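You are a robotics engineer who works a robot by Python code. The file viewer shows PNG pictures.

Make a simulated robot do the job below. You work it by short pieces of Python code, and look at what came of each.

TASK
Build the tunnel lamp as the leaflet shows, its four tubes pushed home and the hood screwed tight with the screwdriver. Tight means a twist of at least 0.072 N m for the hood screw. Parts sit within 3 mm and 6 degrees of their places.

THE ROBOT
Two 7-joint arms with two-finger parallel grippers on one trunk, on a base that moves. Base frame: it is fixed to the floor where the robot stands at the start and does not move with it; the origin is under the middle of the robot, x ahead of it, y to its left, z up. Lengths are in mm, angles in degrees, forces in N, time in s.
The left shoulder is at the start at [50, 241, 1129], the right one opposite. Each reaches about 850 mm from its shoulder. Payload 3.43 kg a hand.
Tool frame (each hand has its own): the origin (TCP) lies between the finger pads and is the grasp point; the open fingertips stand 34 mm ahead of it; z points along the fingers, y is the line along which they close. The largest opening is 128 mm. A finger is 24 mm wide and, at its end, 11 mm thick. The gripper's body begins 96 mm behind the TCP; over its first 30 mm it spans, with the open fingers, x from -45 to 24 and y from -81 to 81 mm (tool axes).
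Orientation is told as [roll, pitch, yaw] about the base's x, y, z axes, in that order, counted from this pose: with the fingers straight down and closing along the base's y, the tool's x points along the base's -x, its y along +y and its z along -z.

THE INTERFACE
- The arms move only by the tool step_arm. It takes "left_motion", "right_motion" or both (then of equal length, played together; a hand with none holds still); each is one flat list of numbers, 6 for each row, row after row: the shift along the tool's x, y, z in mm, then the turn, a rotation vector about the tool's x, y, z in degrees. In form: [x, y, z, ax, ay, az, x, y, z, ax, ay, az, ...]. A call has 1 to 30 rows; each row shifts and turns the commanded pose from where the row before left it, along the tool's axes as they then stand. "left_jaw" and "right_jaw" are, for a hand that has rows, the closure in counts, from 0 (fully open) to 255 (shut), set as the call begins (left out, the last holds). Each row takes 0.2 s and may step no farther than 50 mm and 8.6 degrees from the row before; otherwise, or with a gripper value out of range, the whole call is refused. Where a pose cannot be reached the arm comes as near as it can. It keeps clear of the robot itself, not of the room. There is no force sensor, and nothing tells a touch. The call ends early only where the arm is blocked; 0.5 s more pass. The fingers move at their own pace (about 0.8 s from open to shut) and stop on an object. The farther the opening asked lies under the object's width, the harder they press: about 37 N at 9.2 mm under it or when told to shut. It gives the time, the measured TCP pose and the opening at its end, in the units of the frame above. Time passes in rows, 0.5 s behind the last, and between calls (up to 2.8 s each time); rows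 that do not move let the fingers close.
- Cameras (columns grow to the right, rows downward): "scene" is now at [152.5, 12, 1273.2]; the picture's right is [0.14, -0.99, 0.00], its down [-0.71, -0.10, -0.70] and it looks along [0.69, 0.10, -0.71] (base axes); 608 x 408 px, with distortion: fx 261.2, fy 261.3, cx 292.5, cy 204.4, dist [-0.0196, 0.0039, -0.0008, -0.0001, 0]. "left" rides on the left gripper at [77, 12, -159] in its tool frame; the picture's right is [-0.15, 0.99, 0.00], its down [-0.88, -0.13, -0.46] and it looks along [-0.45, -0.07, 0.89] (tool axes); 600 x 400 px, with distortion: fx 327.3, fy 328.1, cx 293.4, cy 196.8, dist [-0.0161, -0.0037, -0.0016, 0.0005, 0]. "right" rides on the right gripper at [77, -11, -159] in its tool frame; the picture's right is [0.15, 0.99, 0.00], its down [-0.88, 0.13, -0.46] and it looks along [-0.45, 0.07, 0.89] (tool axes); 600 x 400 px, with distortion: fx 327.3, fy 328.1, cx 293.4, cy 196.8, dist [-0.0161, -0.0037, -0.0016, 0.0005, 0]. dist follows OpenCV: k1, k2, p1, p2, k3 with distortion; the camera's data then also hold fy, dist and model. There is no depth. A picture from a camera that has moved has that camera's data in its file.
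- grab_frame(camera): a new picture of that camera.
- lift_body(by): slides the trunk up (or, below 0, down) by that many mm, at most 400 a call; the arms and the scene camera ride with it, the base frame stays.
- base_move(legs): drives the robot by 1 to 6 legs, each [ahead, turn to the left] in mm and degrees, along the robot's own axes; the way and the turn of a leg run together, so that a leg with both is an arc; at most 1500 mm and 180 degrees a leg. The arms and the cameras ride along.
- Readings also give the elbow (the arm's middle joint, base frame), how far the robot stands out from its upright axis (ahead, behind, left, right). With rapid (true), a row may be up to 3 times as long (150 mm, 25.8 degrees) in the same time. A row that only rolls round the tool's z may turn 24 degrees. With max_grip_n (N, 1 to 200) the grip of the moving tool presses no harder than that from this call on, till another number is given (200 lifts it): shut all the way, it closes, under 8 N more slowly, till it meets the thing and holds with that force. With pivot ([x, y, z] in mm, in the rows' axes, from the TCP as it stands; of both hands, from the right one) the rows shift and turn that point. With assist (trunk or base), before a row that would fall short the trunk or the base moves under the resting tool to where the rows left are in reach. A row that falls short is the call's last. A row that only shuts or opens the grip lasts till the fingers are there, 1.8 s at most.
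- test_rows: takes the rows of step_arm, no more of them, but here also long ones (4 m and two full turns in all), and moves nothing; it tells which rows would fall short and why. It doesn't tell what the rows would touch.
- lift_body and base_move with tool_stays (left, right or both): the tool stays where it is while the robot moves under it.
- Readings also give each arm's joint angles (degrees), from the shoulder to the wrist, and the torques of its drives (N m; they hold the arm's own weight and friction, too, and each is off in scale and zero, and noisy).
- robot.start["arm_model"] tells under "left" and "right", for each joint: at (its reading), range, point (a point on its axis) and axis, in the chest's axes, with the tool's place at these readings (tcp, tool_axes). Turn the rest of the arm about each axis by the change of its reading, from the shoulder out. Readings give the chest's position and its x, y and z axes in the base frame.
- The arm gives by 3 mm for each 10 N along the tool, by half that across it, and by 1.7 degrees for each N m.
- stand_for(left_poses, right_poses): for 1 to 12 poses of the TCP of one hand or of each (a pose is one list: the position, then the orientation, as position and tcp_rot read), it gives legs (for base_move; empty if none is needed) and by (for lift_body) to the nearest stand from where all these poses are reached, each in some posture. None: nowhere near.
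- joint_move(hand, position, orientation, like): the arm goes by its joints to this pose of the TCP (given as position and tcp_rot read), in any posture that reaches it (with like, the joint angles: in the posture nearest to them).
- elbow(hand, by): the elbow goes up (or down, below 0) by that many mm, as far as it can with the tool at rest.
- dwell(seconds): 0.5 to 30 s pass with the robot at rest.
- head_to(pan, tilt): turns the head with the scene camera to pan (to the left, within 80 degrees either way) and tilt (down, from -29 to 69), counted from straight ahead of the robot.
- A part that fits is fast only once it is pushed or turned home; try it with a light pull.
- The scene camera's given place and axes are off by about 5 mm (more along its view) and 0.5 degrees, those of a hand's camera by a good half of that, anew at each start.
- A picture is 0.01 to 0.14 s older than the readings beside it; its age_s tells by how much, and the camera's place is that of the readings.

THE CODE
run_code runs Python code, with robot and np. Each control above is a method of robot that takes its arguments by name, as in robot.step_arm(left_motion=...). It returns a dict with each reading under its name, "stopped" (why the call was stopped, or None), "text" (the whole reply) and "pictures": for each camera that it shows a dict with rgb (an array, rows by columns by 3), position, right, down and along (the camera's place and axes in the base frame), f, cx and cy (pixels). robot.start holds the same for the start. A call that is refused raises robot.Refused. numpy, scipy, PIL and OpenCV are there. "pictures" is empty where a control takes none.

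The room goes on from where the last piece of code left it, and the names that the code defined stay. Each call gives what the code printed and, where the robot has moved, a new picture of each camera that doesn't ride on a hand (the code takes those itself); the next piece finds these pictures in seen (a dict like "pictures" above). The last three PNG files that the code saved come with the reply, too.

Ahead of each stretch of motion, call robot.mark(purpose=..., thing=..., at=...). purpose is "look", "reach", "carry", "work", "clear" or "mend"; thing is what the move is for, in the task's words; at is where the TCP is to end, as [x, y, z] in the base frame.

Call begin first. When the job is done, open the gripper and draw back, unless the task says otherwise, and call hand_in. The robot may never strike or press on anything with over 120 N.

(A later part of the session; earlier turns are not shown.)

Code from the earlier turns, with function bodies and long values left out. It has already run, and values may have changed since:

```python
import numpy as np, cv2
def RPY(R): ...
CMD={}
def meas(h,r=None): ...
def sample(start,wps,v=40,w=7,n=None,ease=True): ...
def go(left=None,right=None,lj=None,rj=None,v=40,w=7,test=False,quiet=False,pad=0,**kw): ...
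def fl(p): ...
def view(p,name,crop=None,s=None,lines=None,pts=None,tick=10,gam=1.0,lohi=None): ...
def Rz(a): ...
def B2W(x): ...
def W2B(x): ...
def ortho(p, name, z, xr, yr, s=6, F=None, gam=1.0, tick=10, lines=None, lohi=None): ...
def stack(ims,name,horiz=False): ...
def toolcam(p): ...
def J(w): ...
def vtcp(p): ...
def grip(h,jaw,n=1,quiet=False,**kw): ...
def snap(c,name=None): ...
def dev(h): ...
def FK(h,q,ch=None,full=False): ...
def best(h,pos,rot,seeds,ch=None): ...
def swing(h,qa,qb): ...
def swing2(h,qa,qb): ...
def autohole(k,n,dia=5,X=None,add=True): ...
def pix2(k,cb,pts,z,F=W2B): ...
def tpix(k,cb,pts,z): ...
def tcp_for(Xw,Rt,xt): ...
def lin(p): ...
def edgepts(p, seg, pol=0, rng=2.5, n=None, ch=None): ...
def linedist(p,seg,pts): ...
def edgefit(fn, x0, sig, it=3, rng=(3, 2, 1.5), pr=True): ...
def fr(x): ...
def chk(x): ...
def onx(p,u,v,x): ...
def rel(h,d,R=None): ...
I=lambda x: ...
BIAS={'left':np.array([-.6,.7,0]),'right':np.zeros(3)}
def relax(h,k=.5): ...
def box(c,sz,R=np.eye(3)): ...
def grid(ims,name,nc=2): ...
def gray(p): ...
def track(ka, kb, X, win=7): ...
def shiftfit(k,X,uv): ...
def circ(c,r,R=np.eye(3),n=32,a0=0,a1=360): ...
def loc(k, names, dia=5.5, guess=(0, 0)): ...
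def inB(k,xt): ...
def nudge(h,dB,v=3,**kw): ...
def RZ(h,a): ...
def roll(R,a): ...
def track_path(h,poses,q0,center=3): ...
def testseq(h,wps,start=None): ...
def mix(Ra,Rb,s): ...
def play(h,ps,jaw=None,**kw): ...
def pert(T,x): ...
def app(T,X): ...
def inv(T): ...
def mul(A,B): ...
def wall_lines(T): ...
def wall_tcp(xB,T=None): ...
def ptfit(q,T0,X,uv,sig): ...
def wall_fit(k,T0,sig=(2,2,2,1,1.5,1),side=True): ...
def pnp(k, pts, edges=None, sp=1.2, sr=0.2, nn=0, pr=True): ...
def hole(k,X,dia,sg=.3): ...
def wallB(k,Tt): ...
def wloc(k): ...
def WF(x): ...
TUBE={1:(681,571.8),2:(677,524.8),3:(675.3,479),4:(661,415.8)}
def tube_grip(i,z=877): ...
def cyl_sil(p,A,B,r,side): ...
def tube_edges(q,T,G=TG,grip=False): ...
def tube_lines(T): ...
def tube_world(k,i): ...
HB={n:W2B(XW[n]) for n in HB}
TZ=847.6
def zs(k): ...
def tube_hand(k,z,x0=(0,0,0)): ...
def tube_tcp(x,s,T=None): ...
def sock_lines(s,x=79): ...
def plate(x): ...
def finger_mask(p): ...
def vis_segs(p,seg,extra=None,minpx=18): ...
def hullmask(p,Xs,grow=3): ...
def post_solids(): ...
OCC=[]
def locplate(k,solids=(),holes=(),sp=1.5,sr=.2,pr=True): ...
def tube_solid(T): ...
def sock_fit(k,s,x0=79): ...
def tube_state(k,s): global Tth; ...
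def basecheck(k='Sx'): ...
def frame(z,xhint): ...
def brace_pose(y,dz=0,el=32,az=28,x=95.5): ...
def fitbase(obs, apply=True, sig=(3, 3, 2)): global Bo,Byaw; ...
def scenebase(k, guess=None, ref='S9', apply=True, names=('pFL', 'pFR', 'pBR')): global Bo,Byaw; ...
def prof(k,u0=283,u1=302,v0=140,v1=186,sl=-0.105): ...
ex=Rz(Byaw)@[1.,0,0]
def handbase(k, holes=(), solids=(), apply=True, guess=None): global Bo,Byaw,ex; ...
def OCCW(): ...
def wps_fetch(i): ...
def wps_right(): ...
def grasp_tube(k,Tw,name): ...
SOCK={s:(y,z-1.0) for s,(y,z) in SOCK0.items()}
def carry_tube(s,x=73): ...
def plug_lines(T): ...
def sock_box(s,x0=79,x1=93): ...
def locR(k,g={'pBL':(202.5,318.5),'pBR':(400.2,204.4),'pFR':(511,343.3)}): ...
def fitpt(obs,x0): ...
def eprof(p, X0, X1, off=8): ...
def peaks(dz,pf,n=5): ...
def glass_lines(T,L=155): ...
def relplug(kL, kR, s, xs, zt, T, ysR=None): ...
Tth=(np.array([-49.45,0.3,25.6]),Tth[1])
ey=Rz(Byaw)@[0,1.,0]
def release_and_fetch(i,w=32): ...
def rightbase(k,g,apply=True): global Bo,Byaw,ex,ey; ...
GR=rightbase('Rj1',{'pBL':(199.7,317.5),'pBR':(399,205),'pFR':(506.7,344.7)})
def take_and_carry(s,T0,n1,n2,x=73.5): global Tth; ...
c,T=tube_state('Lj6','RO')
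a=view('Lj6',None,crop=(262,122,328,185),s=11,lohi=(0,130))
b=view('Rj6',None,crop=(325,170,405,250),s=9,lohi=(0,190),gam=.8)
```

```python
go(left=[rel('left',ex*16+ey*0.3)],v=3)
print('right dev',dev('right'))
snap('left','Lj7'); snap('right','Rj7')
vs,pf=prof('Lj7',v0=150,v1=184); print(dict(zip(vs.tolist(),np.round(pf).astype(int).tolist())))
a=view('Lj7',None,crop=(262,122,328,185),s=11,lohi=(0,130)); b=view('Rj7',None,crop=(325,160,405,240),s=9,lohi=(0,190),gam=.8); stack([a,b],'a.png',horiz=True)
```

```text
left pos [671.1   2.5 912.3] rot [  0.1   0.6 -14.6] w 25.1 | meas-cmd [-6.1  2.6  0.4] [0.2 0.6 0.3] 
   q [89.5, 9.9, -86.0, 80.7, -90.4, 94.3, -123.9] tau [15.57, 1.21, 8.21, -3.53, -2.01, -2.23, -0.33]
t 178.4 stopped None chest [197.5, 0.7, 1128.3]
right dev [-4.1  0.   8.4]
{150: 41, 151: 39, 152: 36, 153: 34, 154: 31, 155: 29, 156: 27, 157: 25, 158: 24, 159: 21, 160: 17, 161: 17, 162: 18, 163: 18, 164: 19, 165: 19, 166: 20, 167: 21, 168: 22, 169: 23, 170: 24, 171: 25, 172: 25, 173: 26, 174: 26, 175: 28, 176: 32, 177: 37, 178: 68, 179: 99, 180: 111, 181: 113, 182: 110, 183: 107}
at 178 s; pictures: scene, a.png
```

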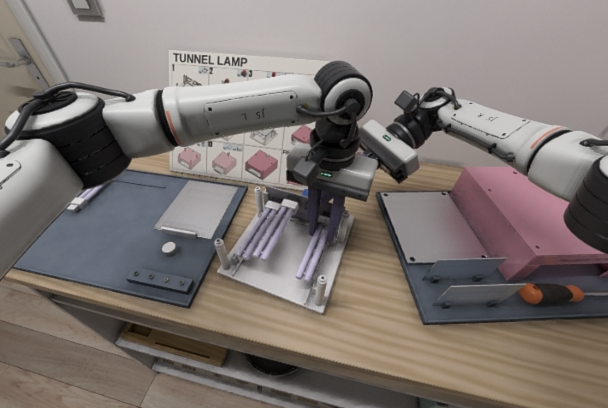

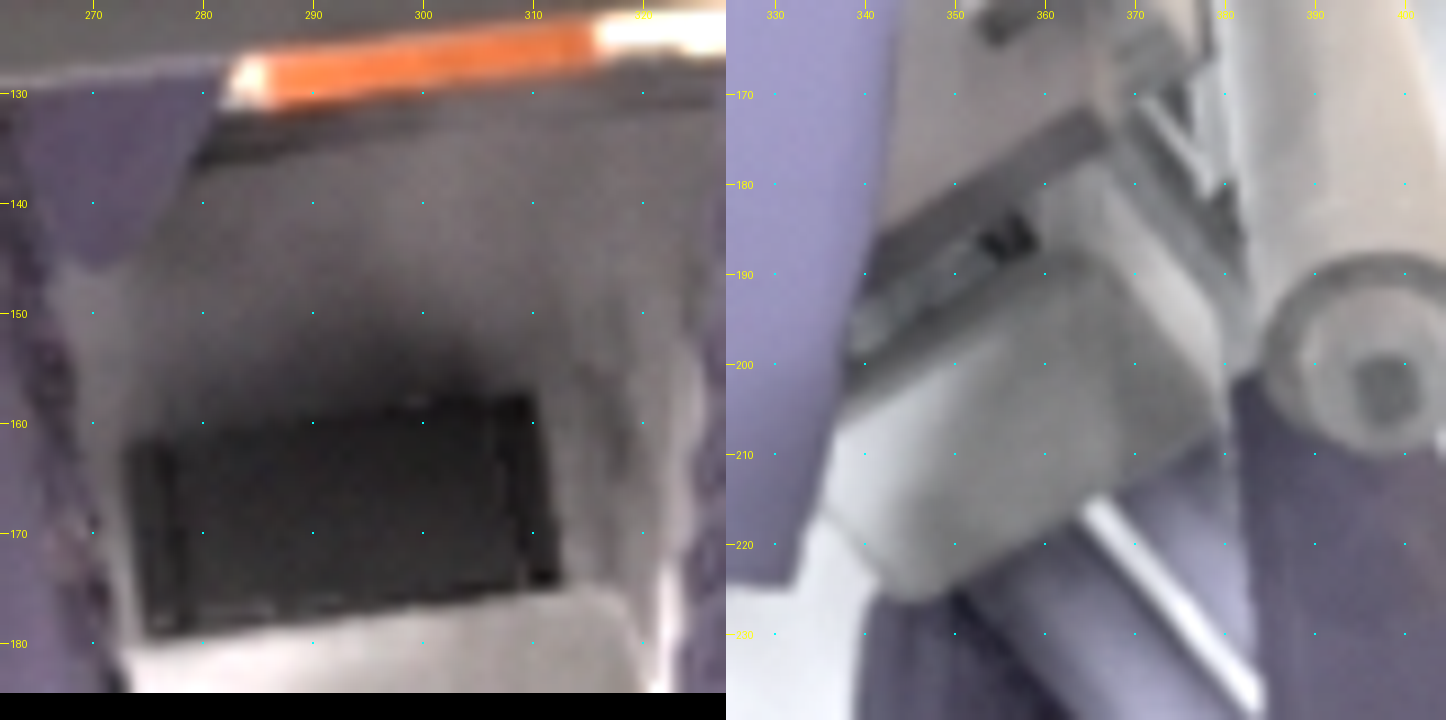

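```python
go(left=[rel('left',-ex*10.5+ey*0.8)],v=3)
snap('left','Lj8')
vs,pf=prof('Lj8',v0=150,v1=184); print(dict(zip(vs.tolist(),np.round(pf).astype(int).tolist())))
stack([view(k,None,crop=(262,122,328,185),s=11,lohi=(0,130)) for k in ('Lj7','Lj8')],'a.png',horiz=True)
```

```text
left pos [668.1   2.  912. ] rot [ -0.1  -0.3 -14.7] w 25.1 | meas-cmd [ 0.8 -1.3  0.1] [-0.2 -0.3  0.2] 
   q [89.5, 11.0, -86.0, 83.0, -91.1, 93.5, -122.8] tau [12.01, 1.14, 6.43, 2.42, 0.7, 1.61, -0.07]
t 179.7 stopped None chest [198.2, 0.7, 1128.8]
{150: 38, 151: 35, 152: 33, 153: 30, 154: 28, 155: 25, 156: 23, 157: 22, 158: 20, 159: 19, 160: 16, 161: 17, 162: 17, 163: 18, 164: 18, 165: 19, 166: 19, 167: 19, 168: 20, 169: 21, 170: 22, 171: 22, 172: 23, 173: 24, 174: 24, 175: 26, 176: 30, 177: 34, 178: 64, 179: 97, 180: 111, 181: 113, 182: 111, 183: 109}
at 180 s; pictures: scene, a.png
```

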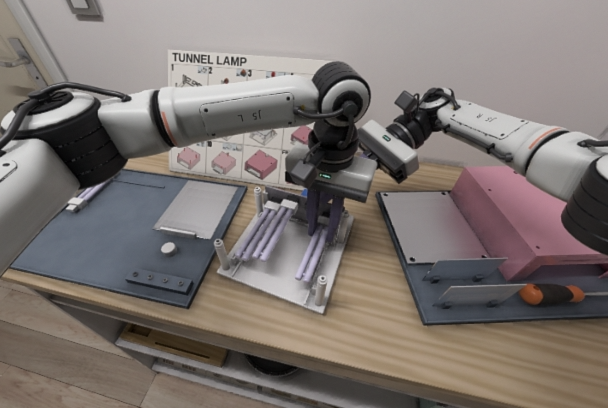

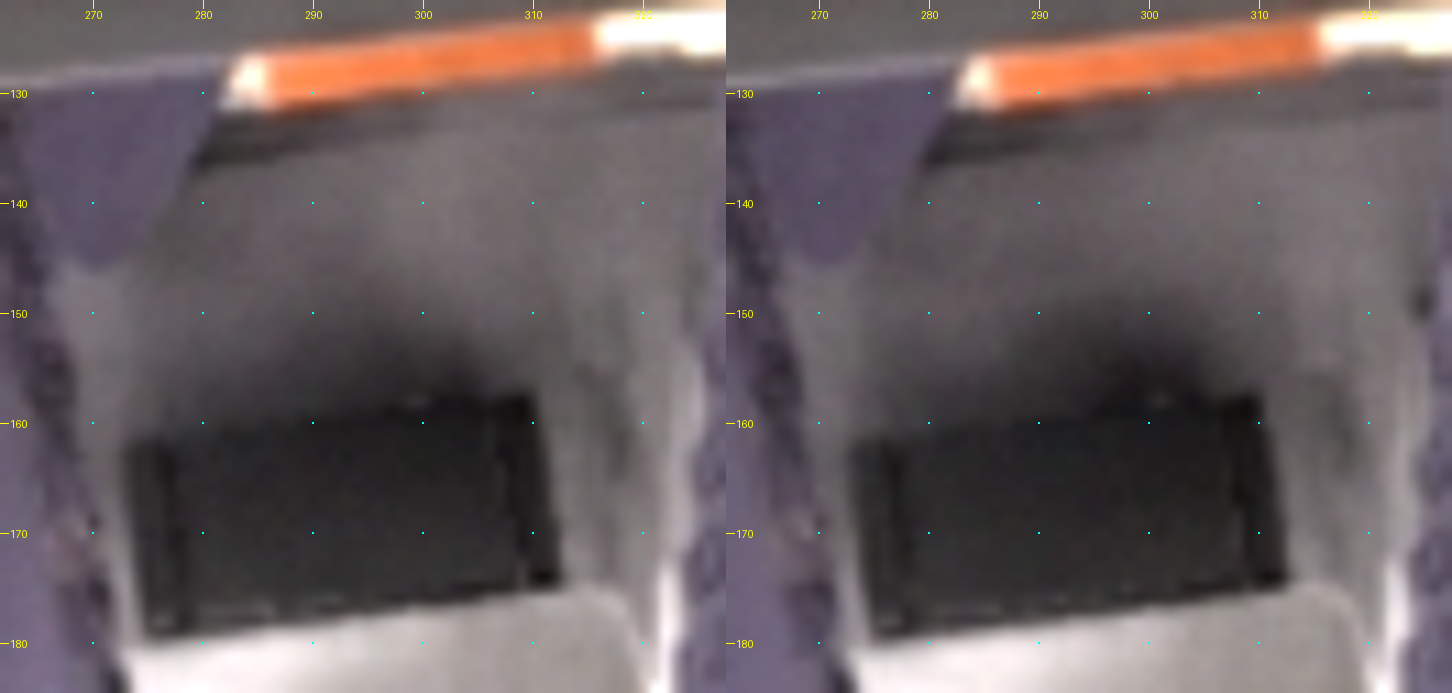

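```python
PLACED=['LO','LI','RO']; TUBE[1]=(684.5,574)
release_and_fetch(1)
snap('left','Lk1'); snap('right','Rk1')
Tw=tube_world('Lk1',1); print(Tw[0],RPY(Tw[1]@np.diag([-1.,1,-1])), vtcp('Lk1')[0],zs('Lk1'))
view('Lk1','a.png',crop=(180,100,440,400),s=3,lines=tube_lines(Tw))
GR=rightbase('Rk1',dict(GR)); print(GR,W2B(meas('right')[0]+meas('right')[1]@[-12,0,34]))
view('Rk1','b.png',s=2,pts=B2W(list(HB.values())))
```

```text
left width 32.4 None t 181.0
28
left pos [732.  573.6 897.4] rot [  0.2   0.1 175.9] w 32.4 | meas-cmd [1.1 1.7 1.4] [-0.2 -0.1 -0.4] 
   q [89.5, 53.8, -87.2, 39.6, -91.9, 91.3, -18.4] tau [10.9, 0.91, 4.3, 0.44, 0.01, -0.04, -0.01]
t 187.1 stopped None chest [198.1, -0.5, 1126.2]
fit [0.03, 1.32, -0.07, 0.17, 0.14] sd [0.13, 0.09, 0.06, 0.05, 0.09]
 res [-0.0, -0.0, 0.0, -0.0, 0.0, -0.1, 0.0]
[684.5 575.3 848.7] [  0.    0.  176.2] [733.8 573.9 897. ] [897.  897.4 895.6]
a.png crop (180, 100) scale 3
rightbase [643.62, 68.78, -14.34] res [0.1, 0.3, -0.1, -0.3, -0.1, -0.0] static [[-0.83, -1.79], [-1.01, -1.74], [-0.72, -1.55]]
{'pBL': (np.float64(198.41094072152677), np.float64(315.8174028909598)), 'pBR': (np.float64(397.43696149056865), np.float64(202.83614603945082)), 'pFR': (np.float64(506.34240907831963), np.float64(343.0099344025452))} [ 90.  -40.7 915.3]
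b.png crop (0, 0) scale 2
at 187 s; pictures: scene, a.png, b.png
```

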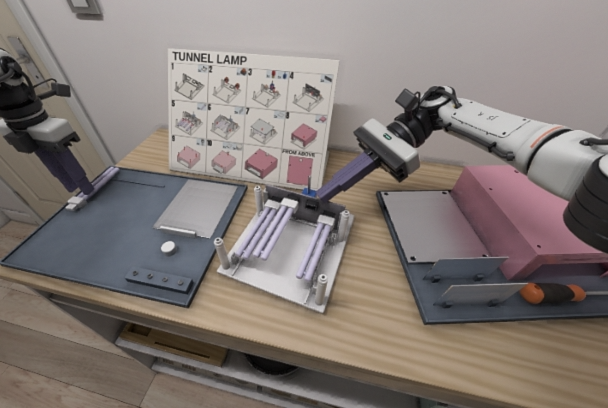

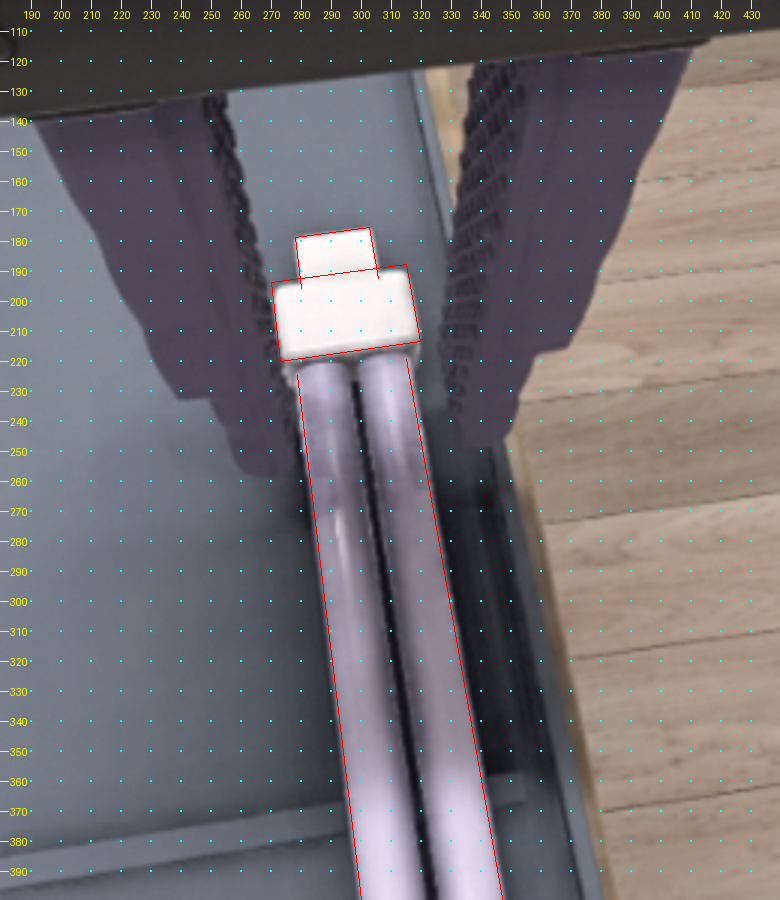

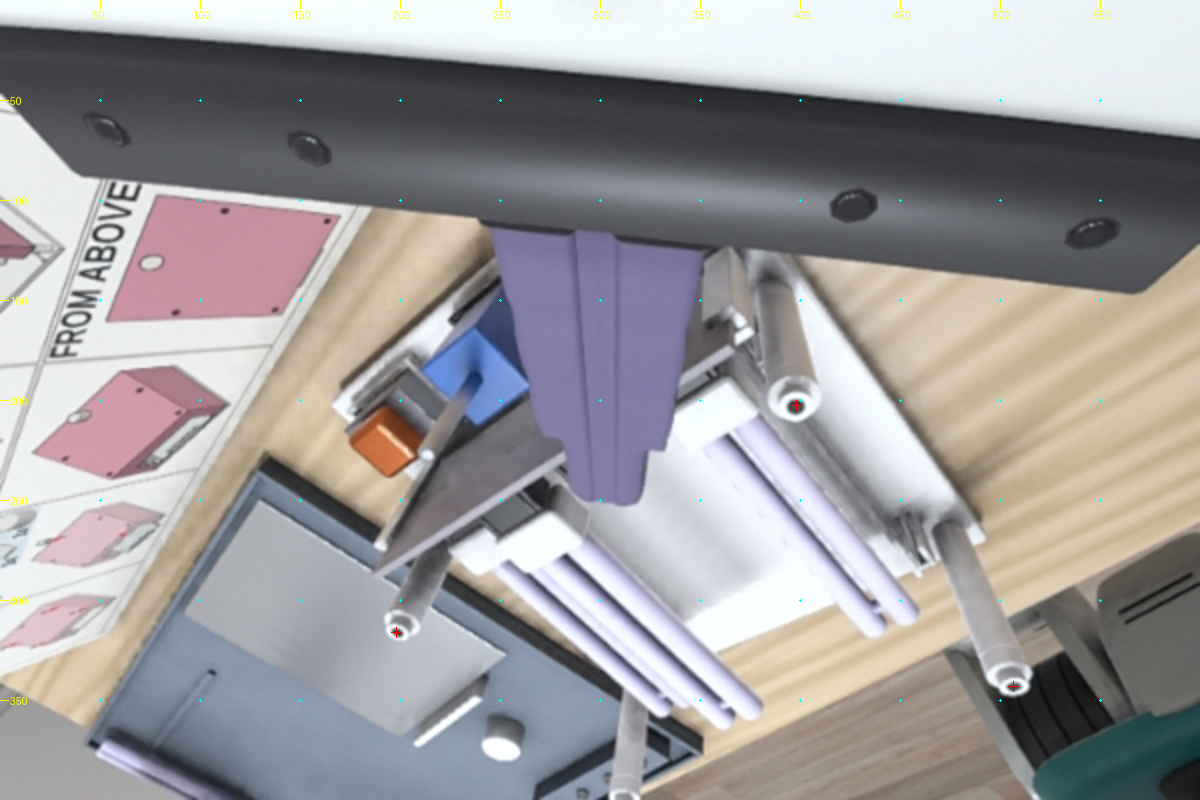

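```python
Bo=np.array([642.3,69.5,0]); Byaw=-14.37; ex=Rz(Byaw)@[1.,0,0]; ey=Rz(Byaw)@[0,1.,0]; OCC[:]=OCCW()
F=lambda X: app((Tw[0]*[1,1,0],Tw[1]),X)
a=ortho('Lk1',None,839,(-140,30),(-50,25),s=5,F=F,gam=.6); b=ortho('Lj1',None,839,(-140,30),(-50,25),s=5,F=F,gam=.6); c_=ortho('Lj1',None,844,(-140,30),(-50,25),s=5,F=F,gam=.6); d_=ortho('Lk1',None,844,(-140,30),(-50,25),s=5,F=F,gam=.6)
stack([a,b,d_,c_],'a.png',horiz=True)
```

```text
at 187 s; pictures: a.png
```

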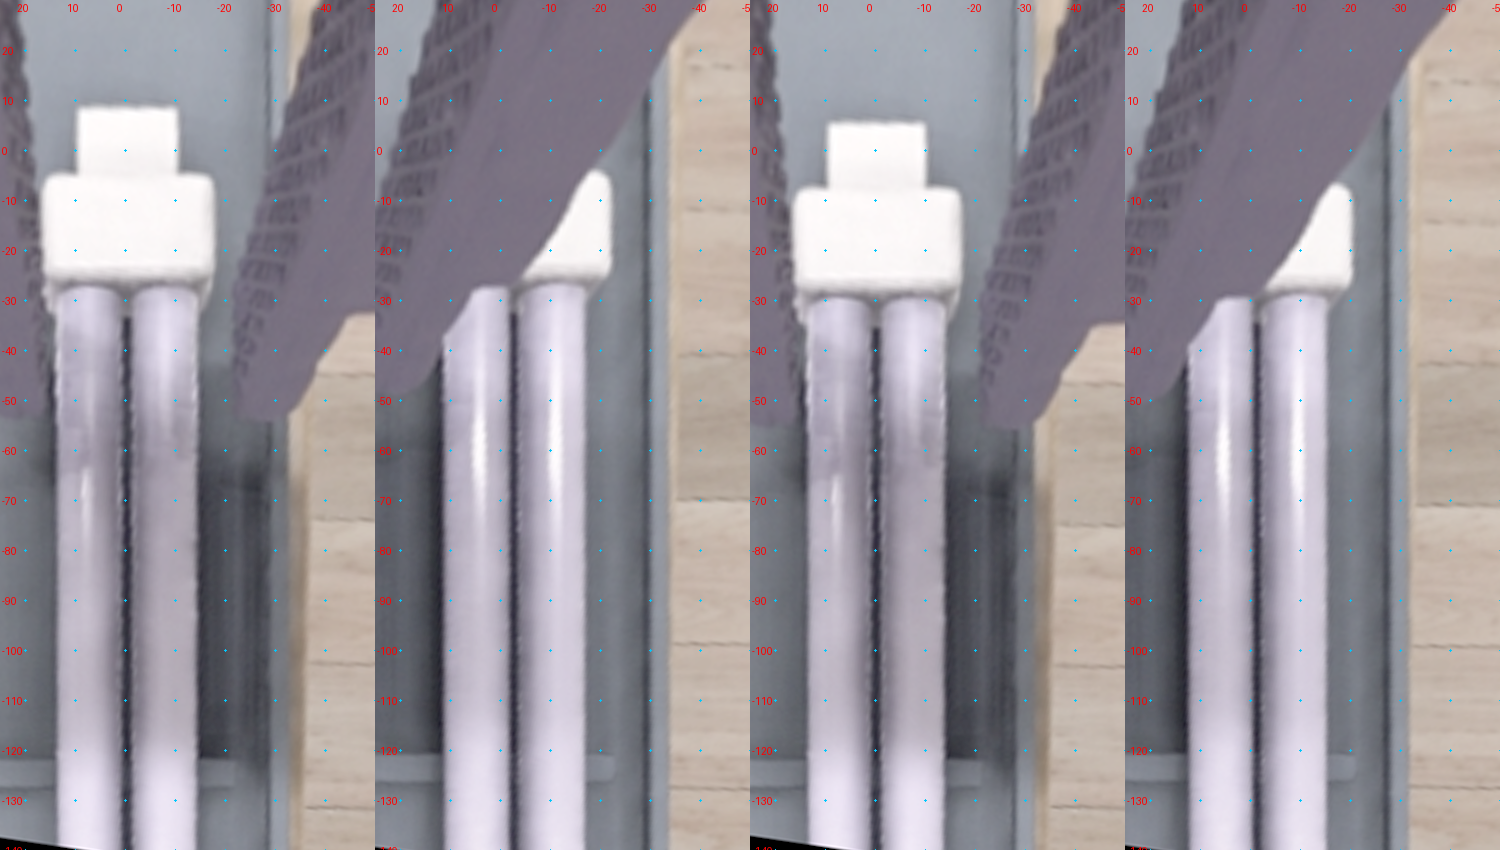

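```python
def grasp_tube2(k,Tw,name,w=28.8,z=875.8,dy=0.3):
    t,R=vtcp(k); g=app(Tw,[-48.2,dy,0]); g[2]=z
    yaw=RPY(Tw[1]@np.diag([-1.,1,-1]))[2]
    d=g-np.r_[t[:2],np.mean(zs(k))]; dyw=(yaw-RPY(R)[2]+180)%360-180
    print('d',d,'dyaw',dyw)
    e=dev('left'); dd=d+0.3*e; Rn=Rz(dyw*.8)@CMD['left'][1]
    tgt=rel('left',dd,Rn)
    robot.mark(purpose='reach',thing='tube',at=tgt[0].tolist())
    go(left=[rel('left',dd*[1,1,.3],Rn)+(3,),tgt],v=6,lj=J(w))
    snap('left',name)
    T=tube_hand(name,np.mean(zs(name))-TZ); print('in hand',T[0],zs(name))
    return T
T=grasp_tube2('Lk1',Tw,'Lk2')
view(toolcam('Lk2'),'a.png',crop=(200,110,420,400),s=3,lines=tube_lines(T),gam=.7)
```

```text
d [ -1.2  -2.1 -20.8] dyaw 0.3201226464482829
left pos [730.8 568.9 876.2] rot [  0.1   0.2 176.6] w 28.3 | meas-cmd [ 0.8 -1.4  0.6] [-0.1 -0.2  0. ] 
   q [87.0, 54.5, -87.0, 41.4, -91.4, 89.0, -16.9] tau [10.88, 0.66, 4.36, 0.12, 0.0, -0.02, 0.02]
t 188.9 stopped None chest [198.1, -0.5, 1126.2]
fit [0.05, 0.19, -0.41, 0.11, 0.11] sd [0.13, 0.08, 0.05, 0.04, 0.08]
 res [-0.0, -0.1, 0.0, 0.0, -0.0, -0.1, 0.1]
in hand [-47.9   0.2  28.7] [877.2 876.2 875.5]
a.png crop (200, 110) scale 3
at 189 s; pictures: scene, a.png
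```

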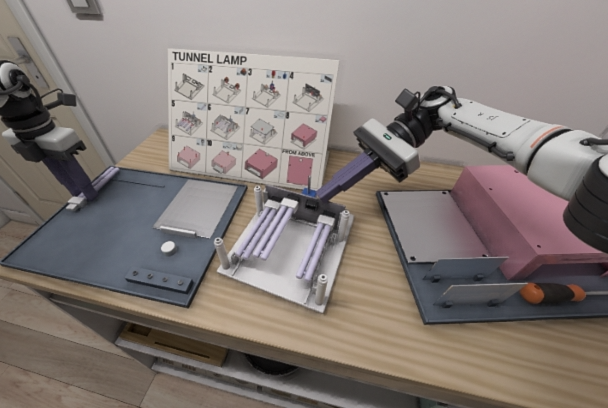

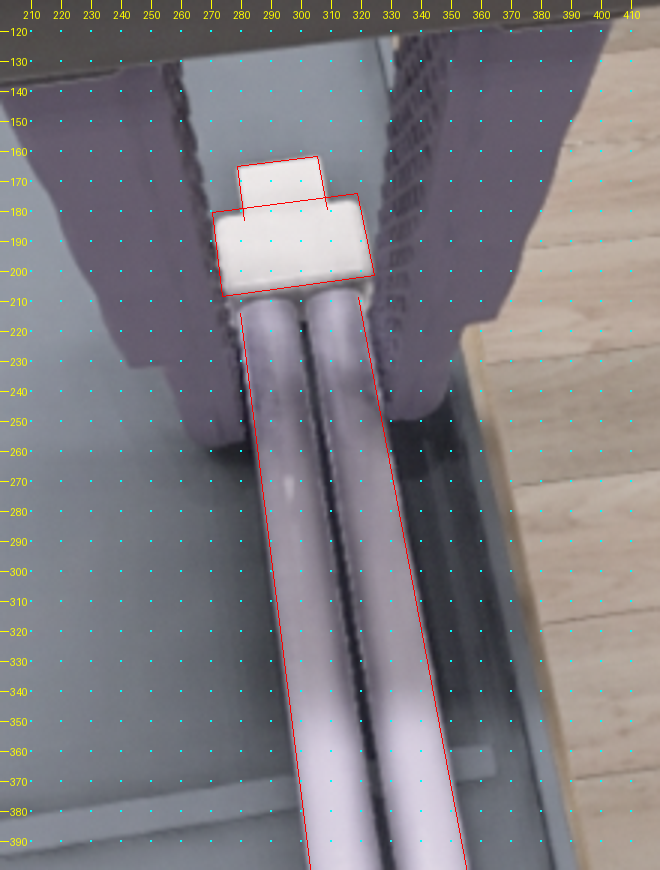

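```python
BIAS['left']=np.array([0.8,-1.3,-0.4])
c,T=take_and_carry('RI',T,'Lk3','Lk4')
snap('right','Rk4')
view('Lk4','a.png',crop=(262,122,328,185),s=14,lohi=(0,150),lines=sock_lines('RI',77.5)+tube_lines(T))
view('Lk4','b.png',s=2)
```

```text
left width 25.3 None t 190.0
fit [-1.02, 0.62, -0.51, 0.17, 0.13] sd [0.12, 0.08, 0.05, 0.04, 0.08]
 res [0.0, -0.0, 0.0, 0.0, -0.0, -0.0, 0.1]
fit [-0.33, 0.65, -0.5, 0.09, 0.08] sd [0.12, 0.08, 0.05, 0.04, 0.08]
 res [0.0, -0.0, 0.0, 0.0, -0.0, -0.1, 0.1]
in hand [-48.3   0.7  27.7] shift 1.0665000837195748
30
30 every row is in reach
left pos [662.4  42.9 930.6] rot [  0.2  -0.3 -14.8] w 25.3 | meas-cmd [0.  0.9 0.8] [ 0.1 -0.3  0.1] 
   q [91.0, 18.3, -85.0, 90.0, -89.3, 95.3, -123.2] tau [12.05, -0.23, 6.54, -0.22, -0.04, 0.04, 0.04]
t 196.3 stopped None chest [198.4, -0.4, 1130.2]
locplate [0.25, 1.25, 1.19, 0.11, -0.01, -0.3] sd [1.51, 1.14, 0.19, 0.21, 0.14, 0.08] [(50, 0.09), (58, 0.14)]
plug tip in B [75.11, -19.39, 903.31] axis dir [-0.3  0.2] roll 0.22 dev [0.  0.9 0.8]
target (-20.4, 902.5) [930.8 930.6 929.3]
a.png crop (262, 122) scale 14
b.png crop (0, 0) scale 2
at 196 s; pictures: scene, a.png, b.png
```

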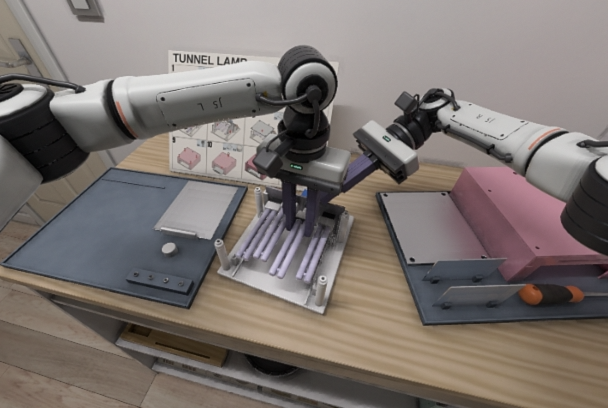

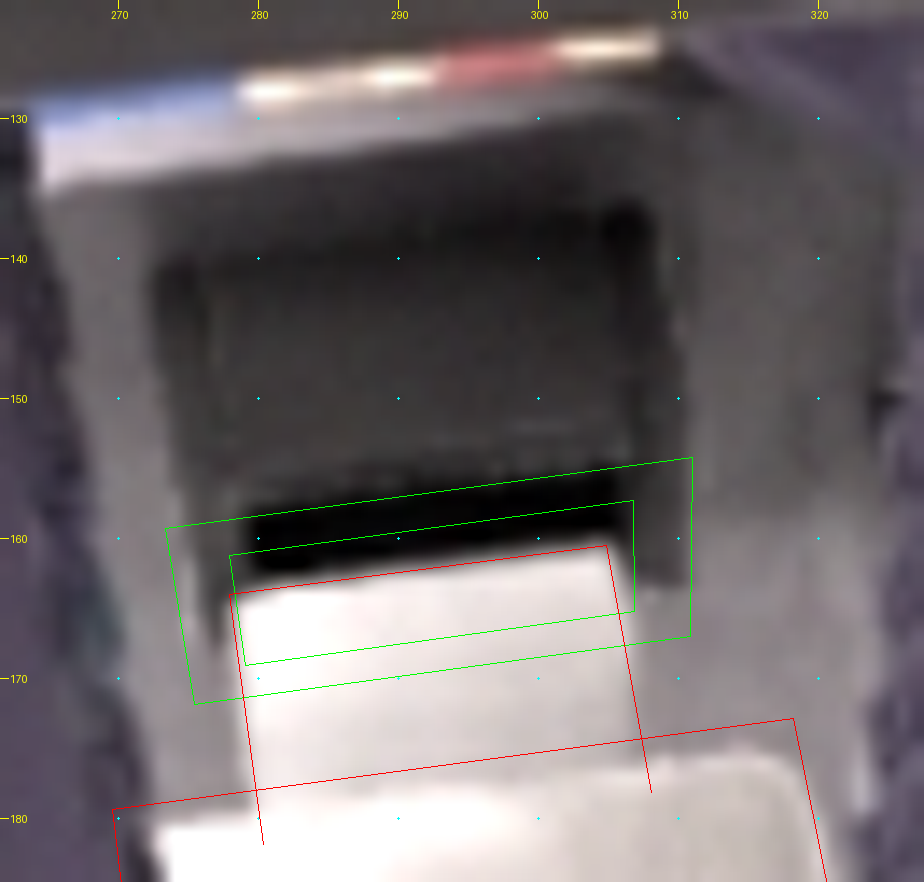

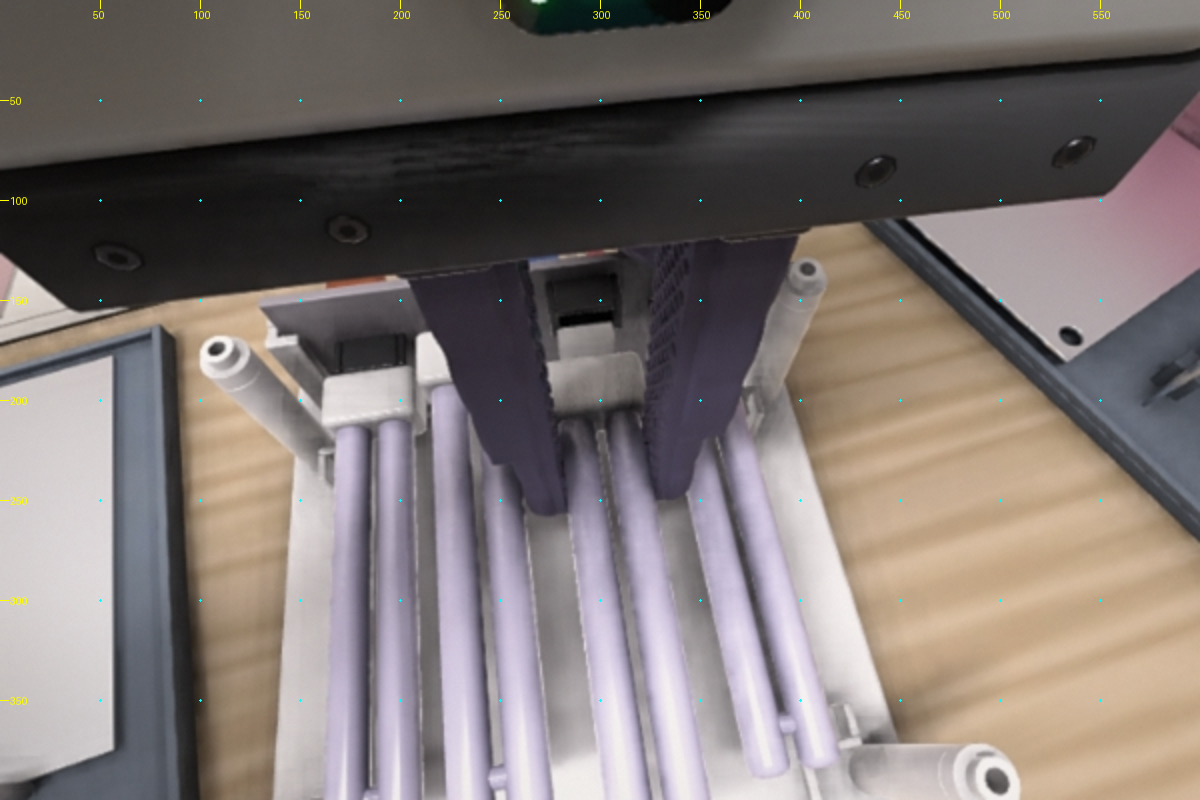

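```python
robot.mark(purpose='work',thing='tube',at=tube_tcp(92,'RI')[0].tolist())
go(left=[rel('left',ex*2.5-ey*0.7+[0,0,-0.4]),rel('left',ex*6.0-ey*0.7+[0,0,-0.4])],v=2.5)
snap('left','Lk5'); c,T=tube_state('Lk5','RI')
view('Lk5','a.png',crop=(262,122,328,185),s=11,lohi=(0,130))
```

```text
left pos [666.9  40.6 931.2] rot [  0.2  -0.1 -14.9] w 25.3 | meas-cmd [-1.1  0.8  1.8] [ 0.2 -0.1 -0. ] 
   q [91.1, 17.4, -85.1, 88.2, -89.3, 95.4, -124.2] tau [12.7, 0.08, 7.09, -0.33, -0.11, 0.11, 0.0]
t 197.3 stopped None chest [198.4, -0.5, 1130.1]
locplate [0.22, 1.03, 0.94, 0.1, 0.0, -0.24] sd [1.5, 1.08, 0.18, 0.2, 0.14, 0.08] [(48, 0.1), (61, 0.14)]
plug tip in B [81.07, -20.97, 902.87] axis dir [-0.3  0.2] roll 0.22 dev [-1.1  0.8  1.8]
a.png crop (262, 122) scale 11
at 197 s; pictures: scene, a.png
```

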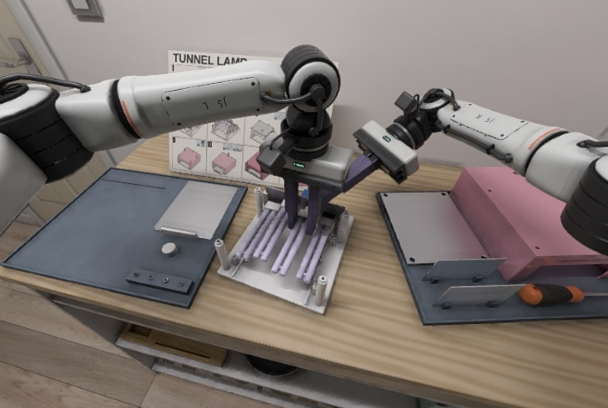

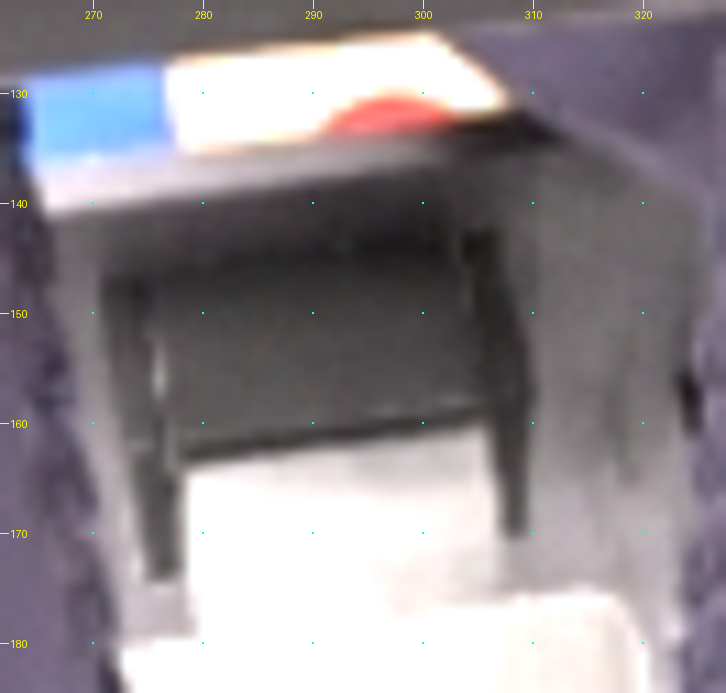

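```python
go(left=[rel('left',ex*4.2+ey*0.2)],v=2.3)
snap('left','Lk6'); c,T=tube_state('Lk6','RI')
view('Lk6','a.png',crop=(262,122,328,185),s=11,lohi=(0,130))
```

```text
left pos [671.8  39.8 930.8] rot [  0.2  -0.2 -14.8] w 25.3 | meas-cmd [-0.3  0.8  1.4] [ 0.1 -0.2  0.1] 
   q [91.1, 16.8, -85.1, 86.7, -89.4, 95.3, -125.0] tau [12.97, 0.08, 6.8, 0.16, 0.02, 0.13, 0.05]
t 198.3 stopped None chest [198.4, -0.5, 1130.2]
locplate [0.29, 1.67, -0.58, 0.13, 0.01, -0.33] sd [1.53, 1.24, 0.19, 0.23, 0.14, 0.08] [(46, 0.09), (62, 0.14)]
plug tip in B [85.88, -20.81, 902.42] axis dir [-0.3  0.3] roll 0.31 dev [-0.3  0.8  1.4]
a.png crop (262, 122) scale 11
at 198 s; pictures: scene, a.png
```

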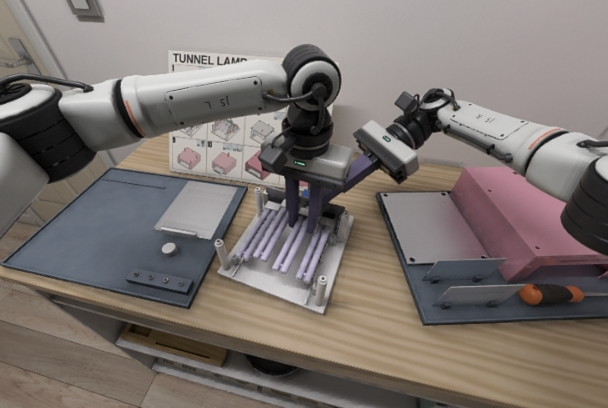

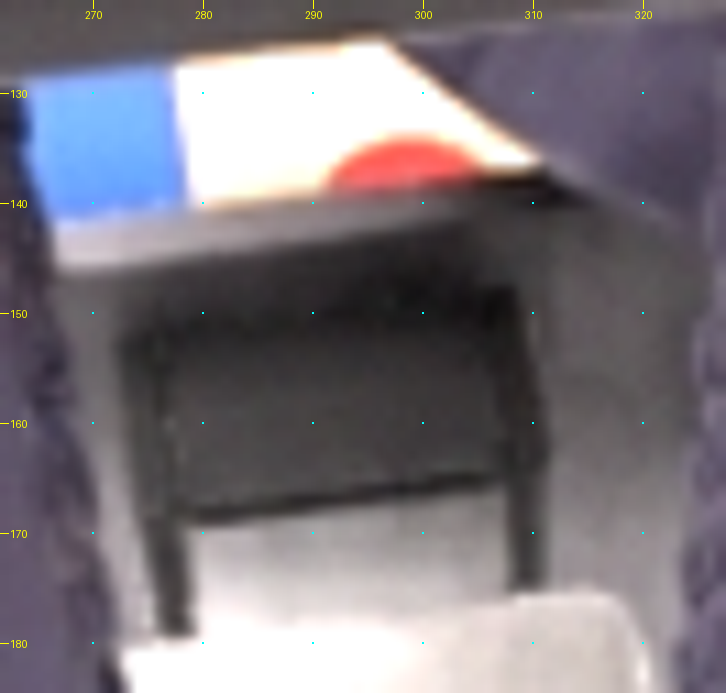

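```python
go(left=[rel('left',ex*14)],v=3)
print('right dev',dev('right'))
snap('left','Lk7')
vs,pf=prof('Lk7',v0=150,v1=184); print(dict(zip(vs.tolist(),np.round(pf).astype(int).tolist())))
view('Lk7','a.png',crop=(262,122,328,185),s=11,lohi=(0,130))
```

```text
left pos [679.6  37.6 930. ] rot [  0.2   0.3 -14.5] w 25.3 | meas-cmd [-6.1  2.1  0.6] [0.3 0.2 0.4] 
   q [91.1, 15.3, -85.2, 83.4, -89.2, 95.7, -126.5] tau [14.2, 0.64, 7.46, -3.3, -1.62, -2.0, -0.39]
t 199.8 stopped None chest [197.4, -0.7, 1130.9]
right dev [-4.  -0.1  8.2]
{150: 85, 151: 84, 152: 85, 153: 74, 154: 47, 155: 32, 156: 29, 157: 28, 158: 26, 159: 24, 160: 20, 161: 20, 162: 22, 163: 24, 164: 26, 165: 29, 166: 31, 167: 33, 168: 35, 169: 35, 170: 35, 171: 35, 172: 35, 173: 36, 174: 36, 175: 37, 176: 38, 177: 41, 178: 76, 179: 123, 180: 140, 181: 142, 182: 140, 183: 137}
a.png crop (262, 122) scale 11
at 200 s; pictures: scene, a.png
```

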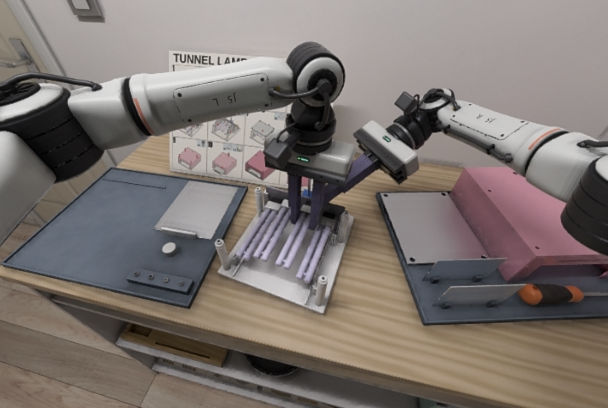

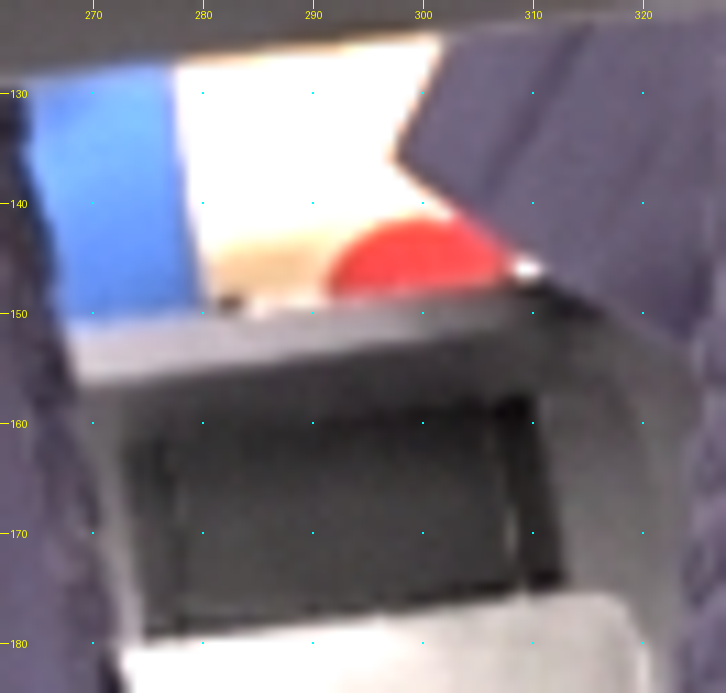

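```python
go(left=[rel('left',-ex*10.5+ey*0.5)],v=3)
snap('left','Lk8'); snap('right','Rk8'); snap('scene','S14')
vs,pf=prof('Lk8',v0=150,v1=184); print(dict(zip(vs.tolist(),np.round(pf).astype(int).tolist())))
stack([view(k,None,crop=(262,122,328,185),s=11,lohi=(0,130)) for k in ('Lk7','Lk8')],'a.png',horiz=True)
view('Lk8','b.png',s=2)
```

```text
left pos [677.9  36.8 929.7] rot [  0.2  -0.4 -14.6] w 25.3 | meas-cmd [ 2.3 -1.8  0.3] [ 0.1 -0.4  0.3] 
   q [91.1, 16.4, -85.2, 85.6, -89.8, 95.0, -125.4] tau [12.11, 1.5, 6.53, 1.59, 0.77, 1.67, -0.3]
t 201.2 stopped None chest [199.4, -0.9, 1129.8]
{150: 87, 151: 87, 152: 87, 153: 76, 154: 49, 155: 34, 156: 31, 157: 29, 158: 26, 159: 24, 160: 21, 161: 22, 162: 24, 163: 26, 164: 29, 165: 31, 166: 33, 167: 36, 168: 37, 169: 37, 170: 37, 171: 38, 172: 37, 173: 37, 174: 37, 175: 38, 176: 39, 177: 42, 178: 81, 179: 130, 180: 150, 181: 155, 182: 153, 183: 150}
b.png crop (0, 0) scale 2
at 201 s; pictures: scene, a.png, b.png
```

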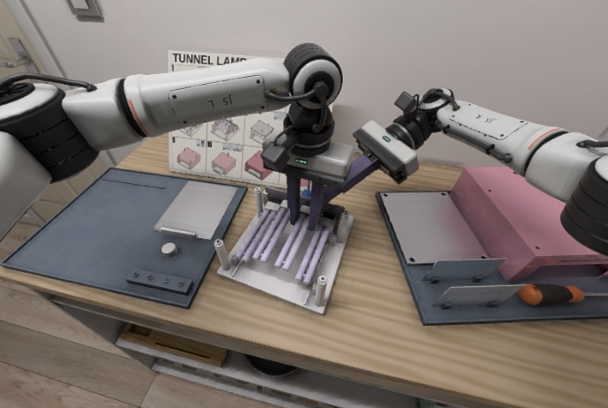

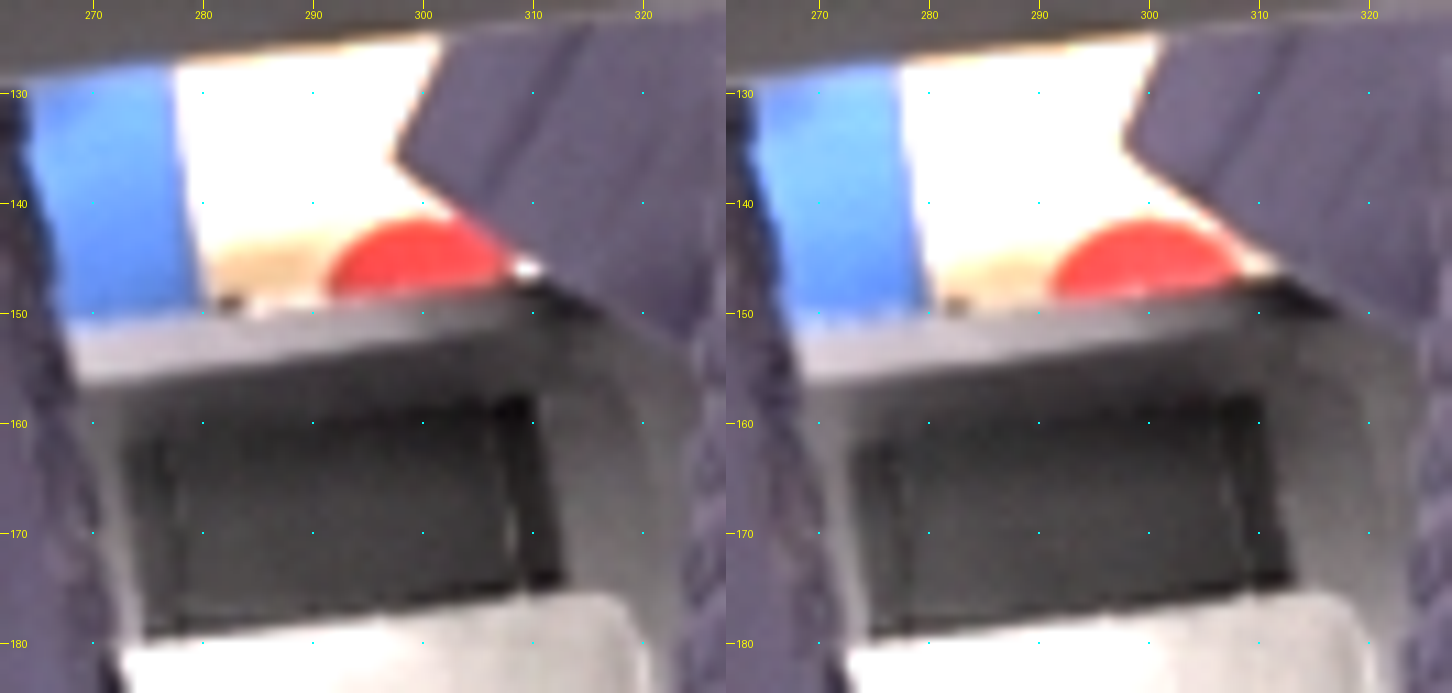

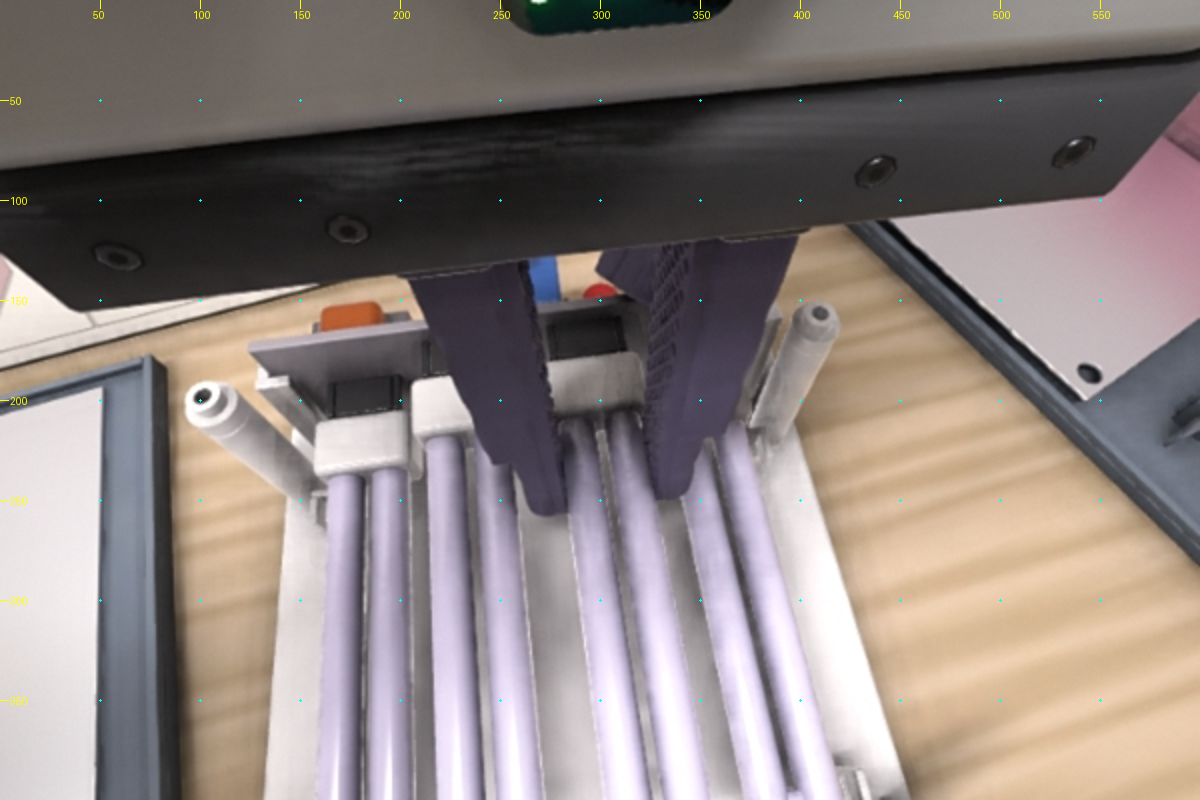

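```python
PLACED=['LO','LI','RO','RI']; OCC[:]=OCCW()
view('Lleaf2','a.png',s=2.6); view('Lleaf3','b.png',s=2.6); view('R2b','c.png',s=2.6)
```

```text
a.png crop (0, 0) scale 2.6
b.png crop (0, 0) scale 2.6
c.png crop (0, 0) scale 2.6
at 201 s; pictures: a.png, b.png, c.png
```

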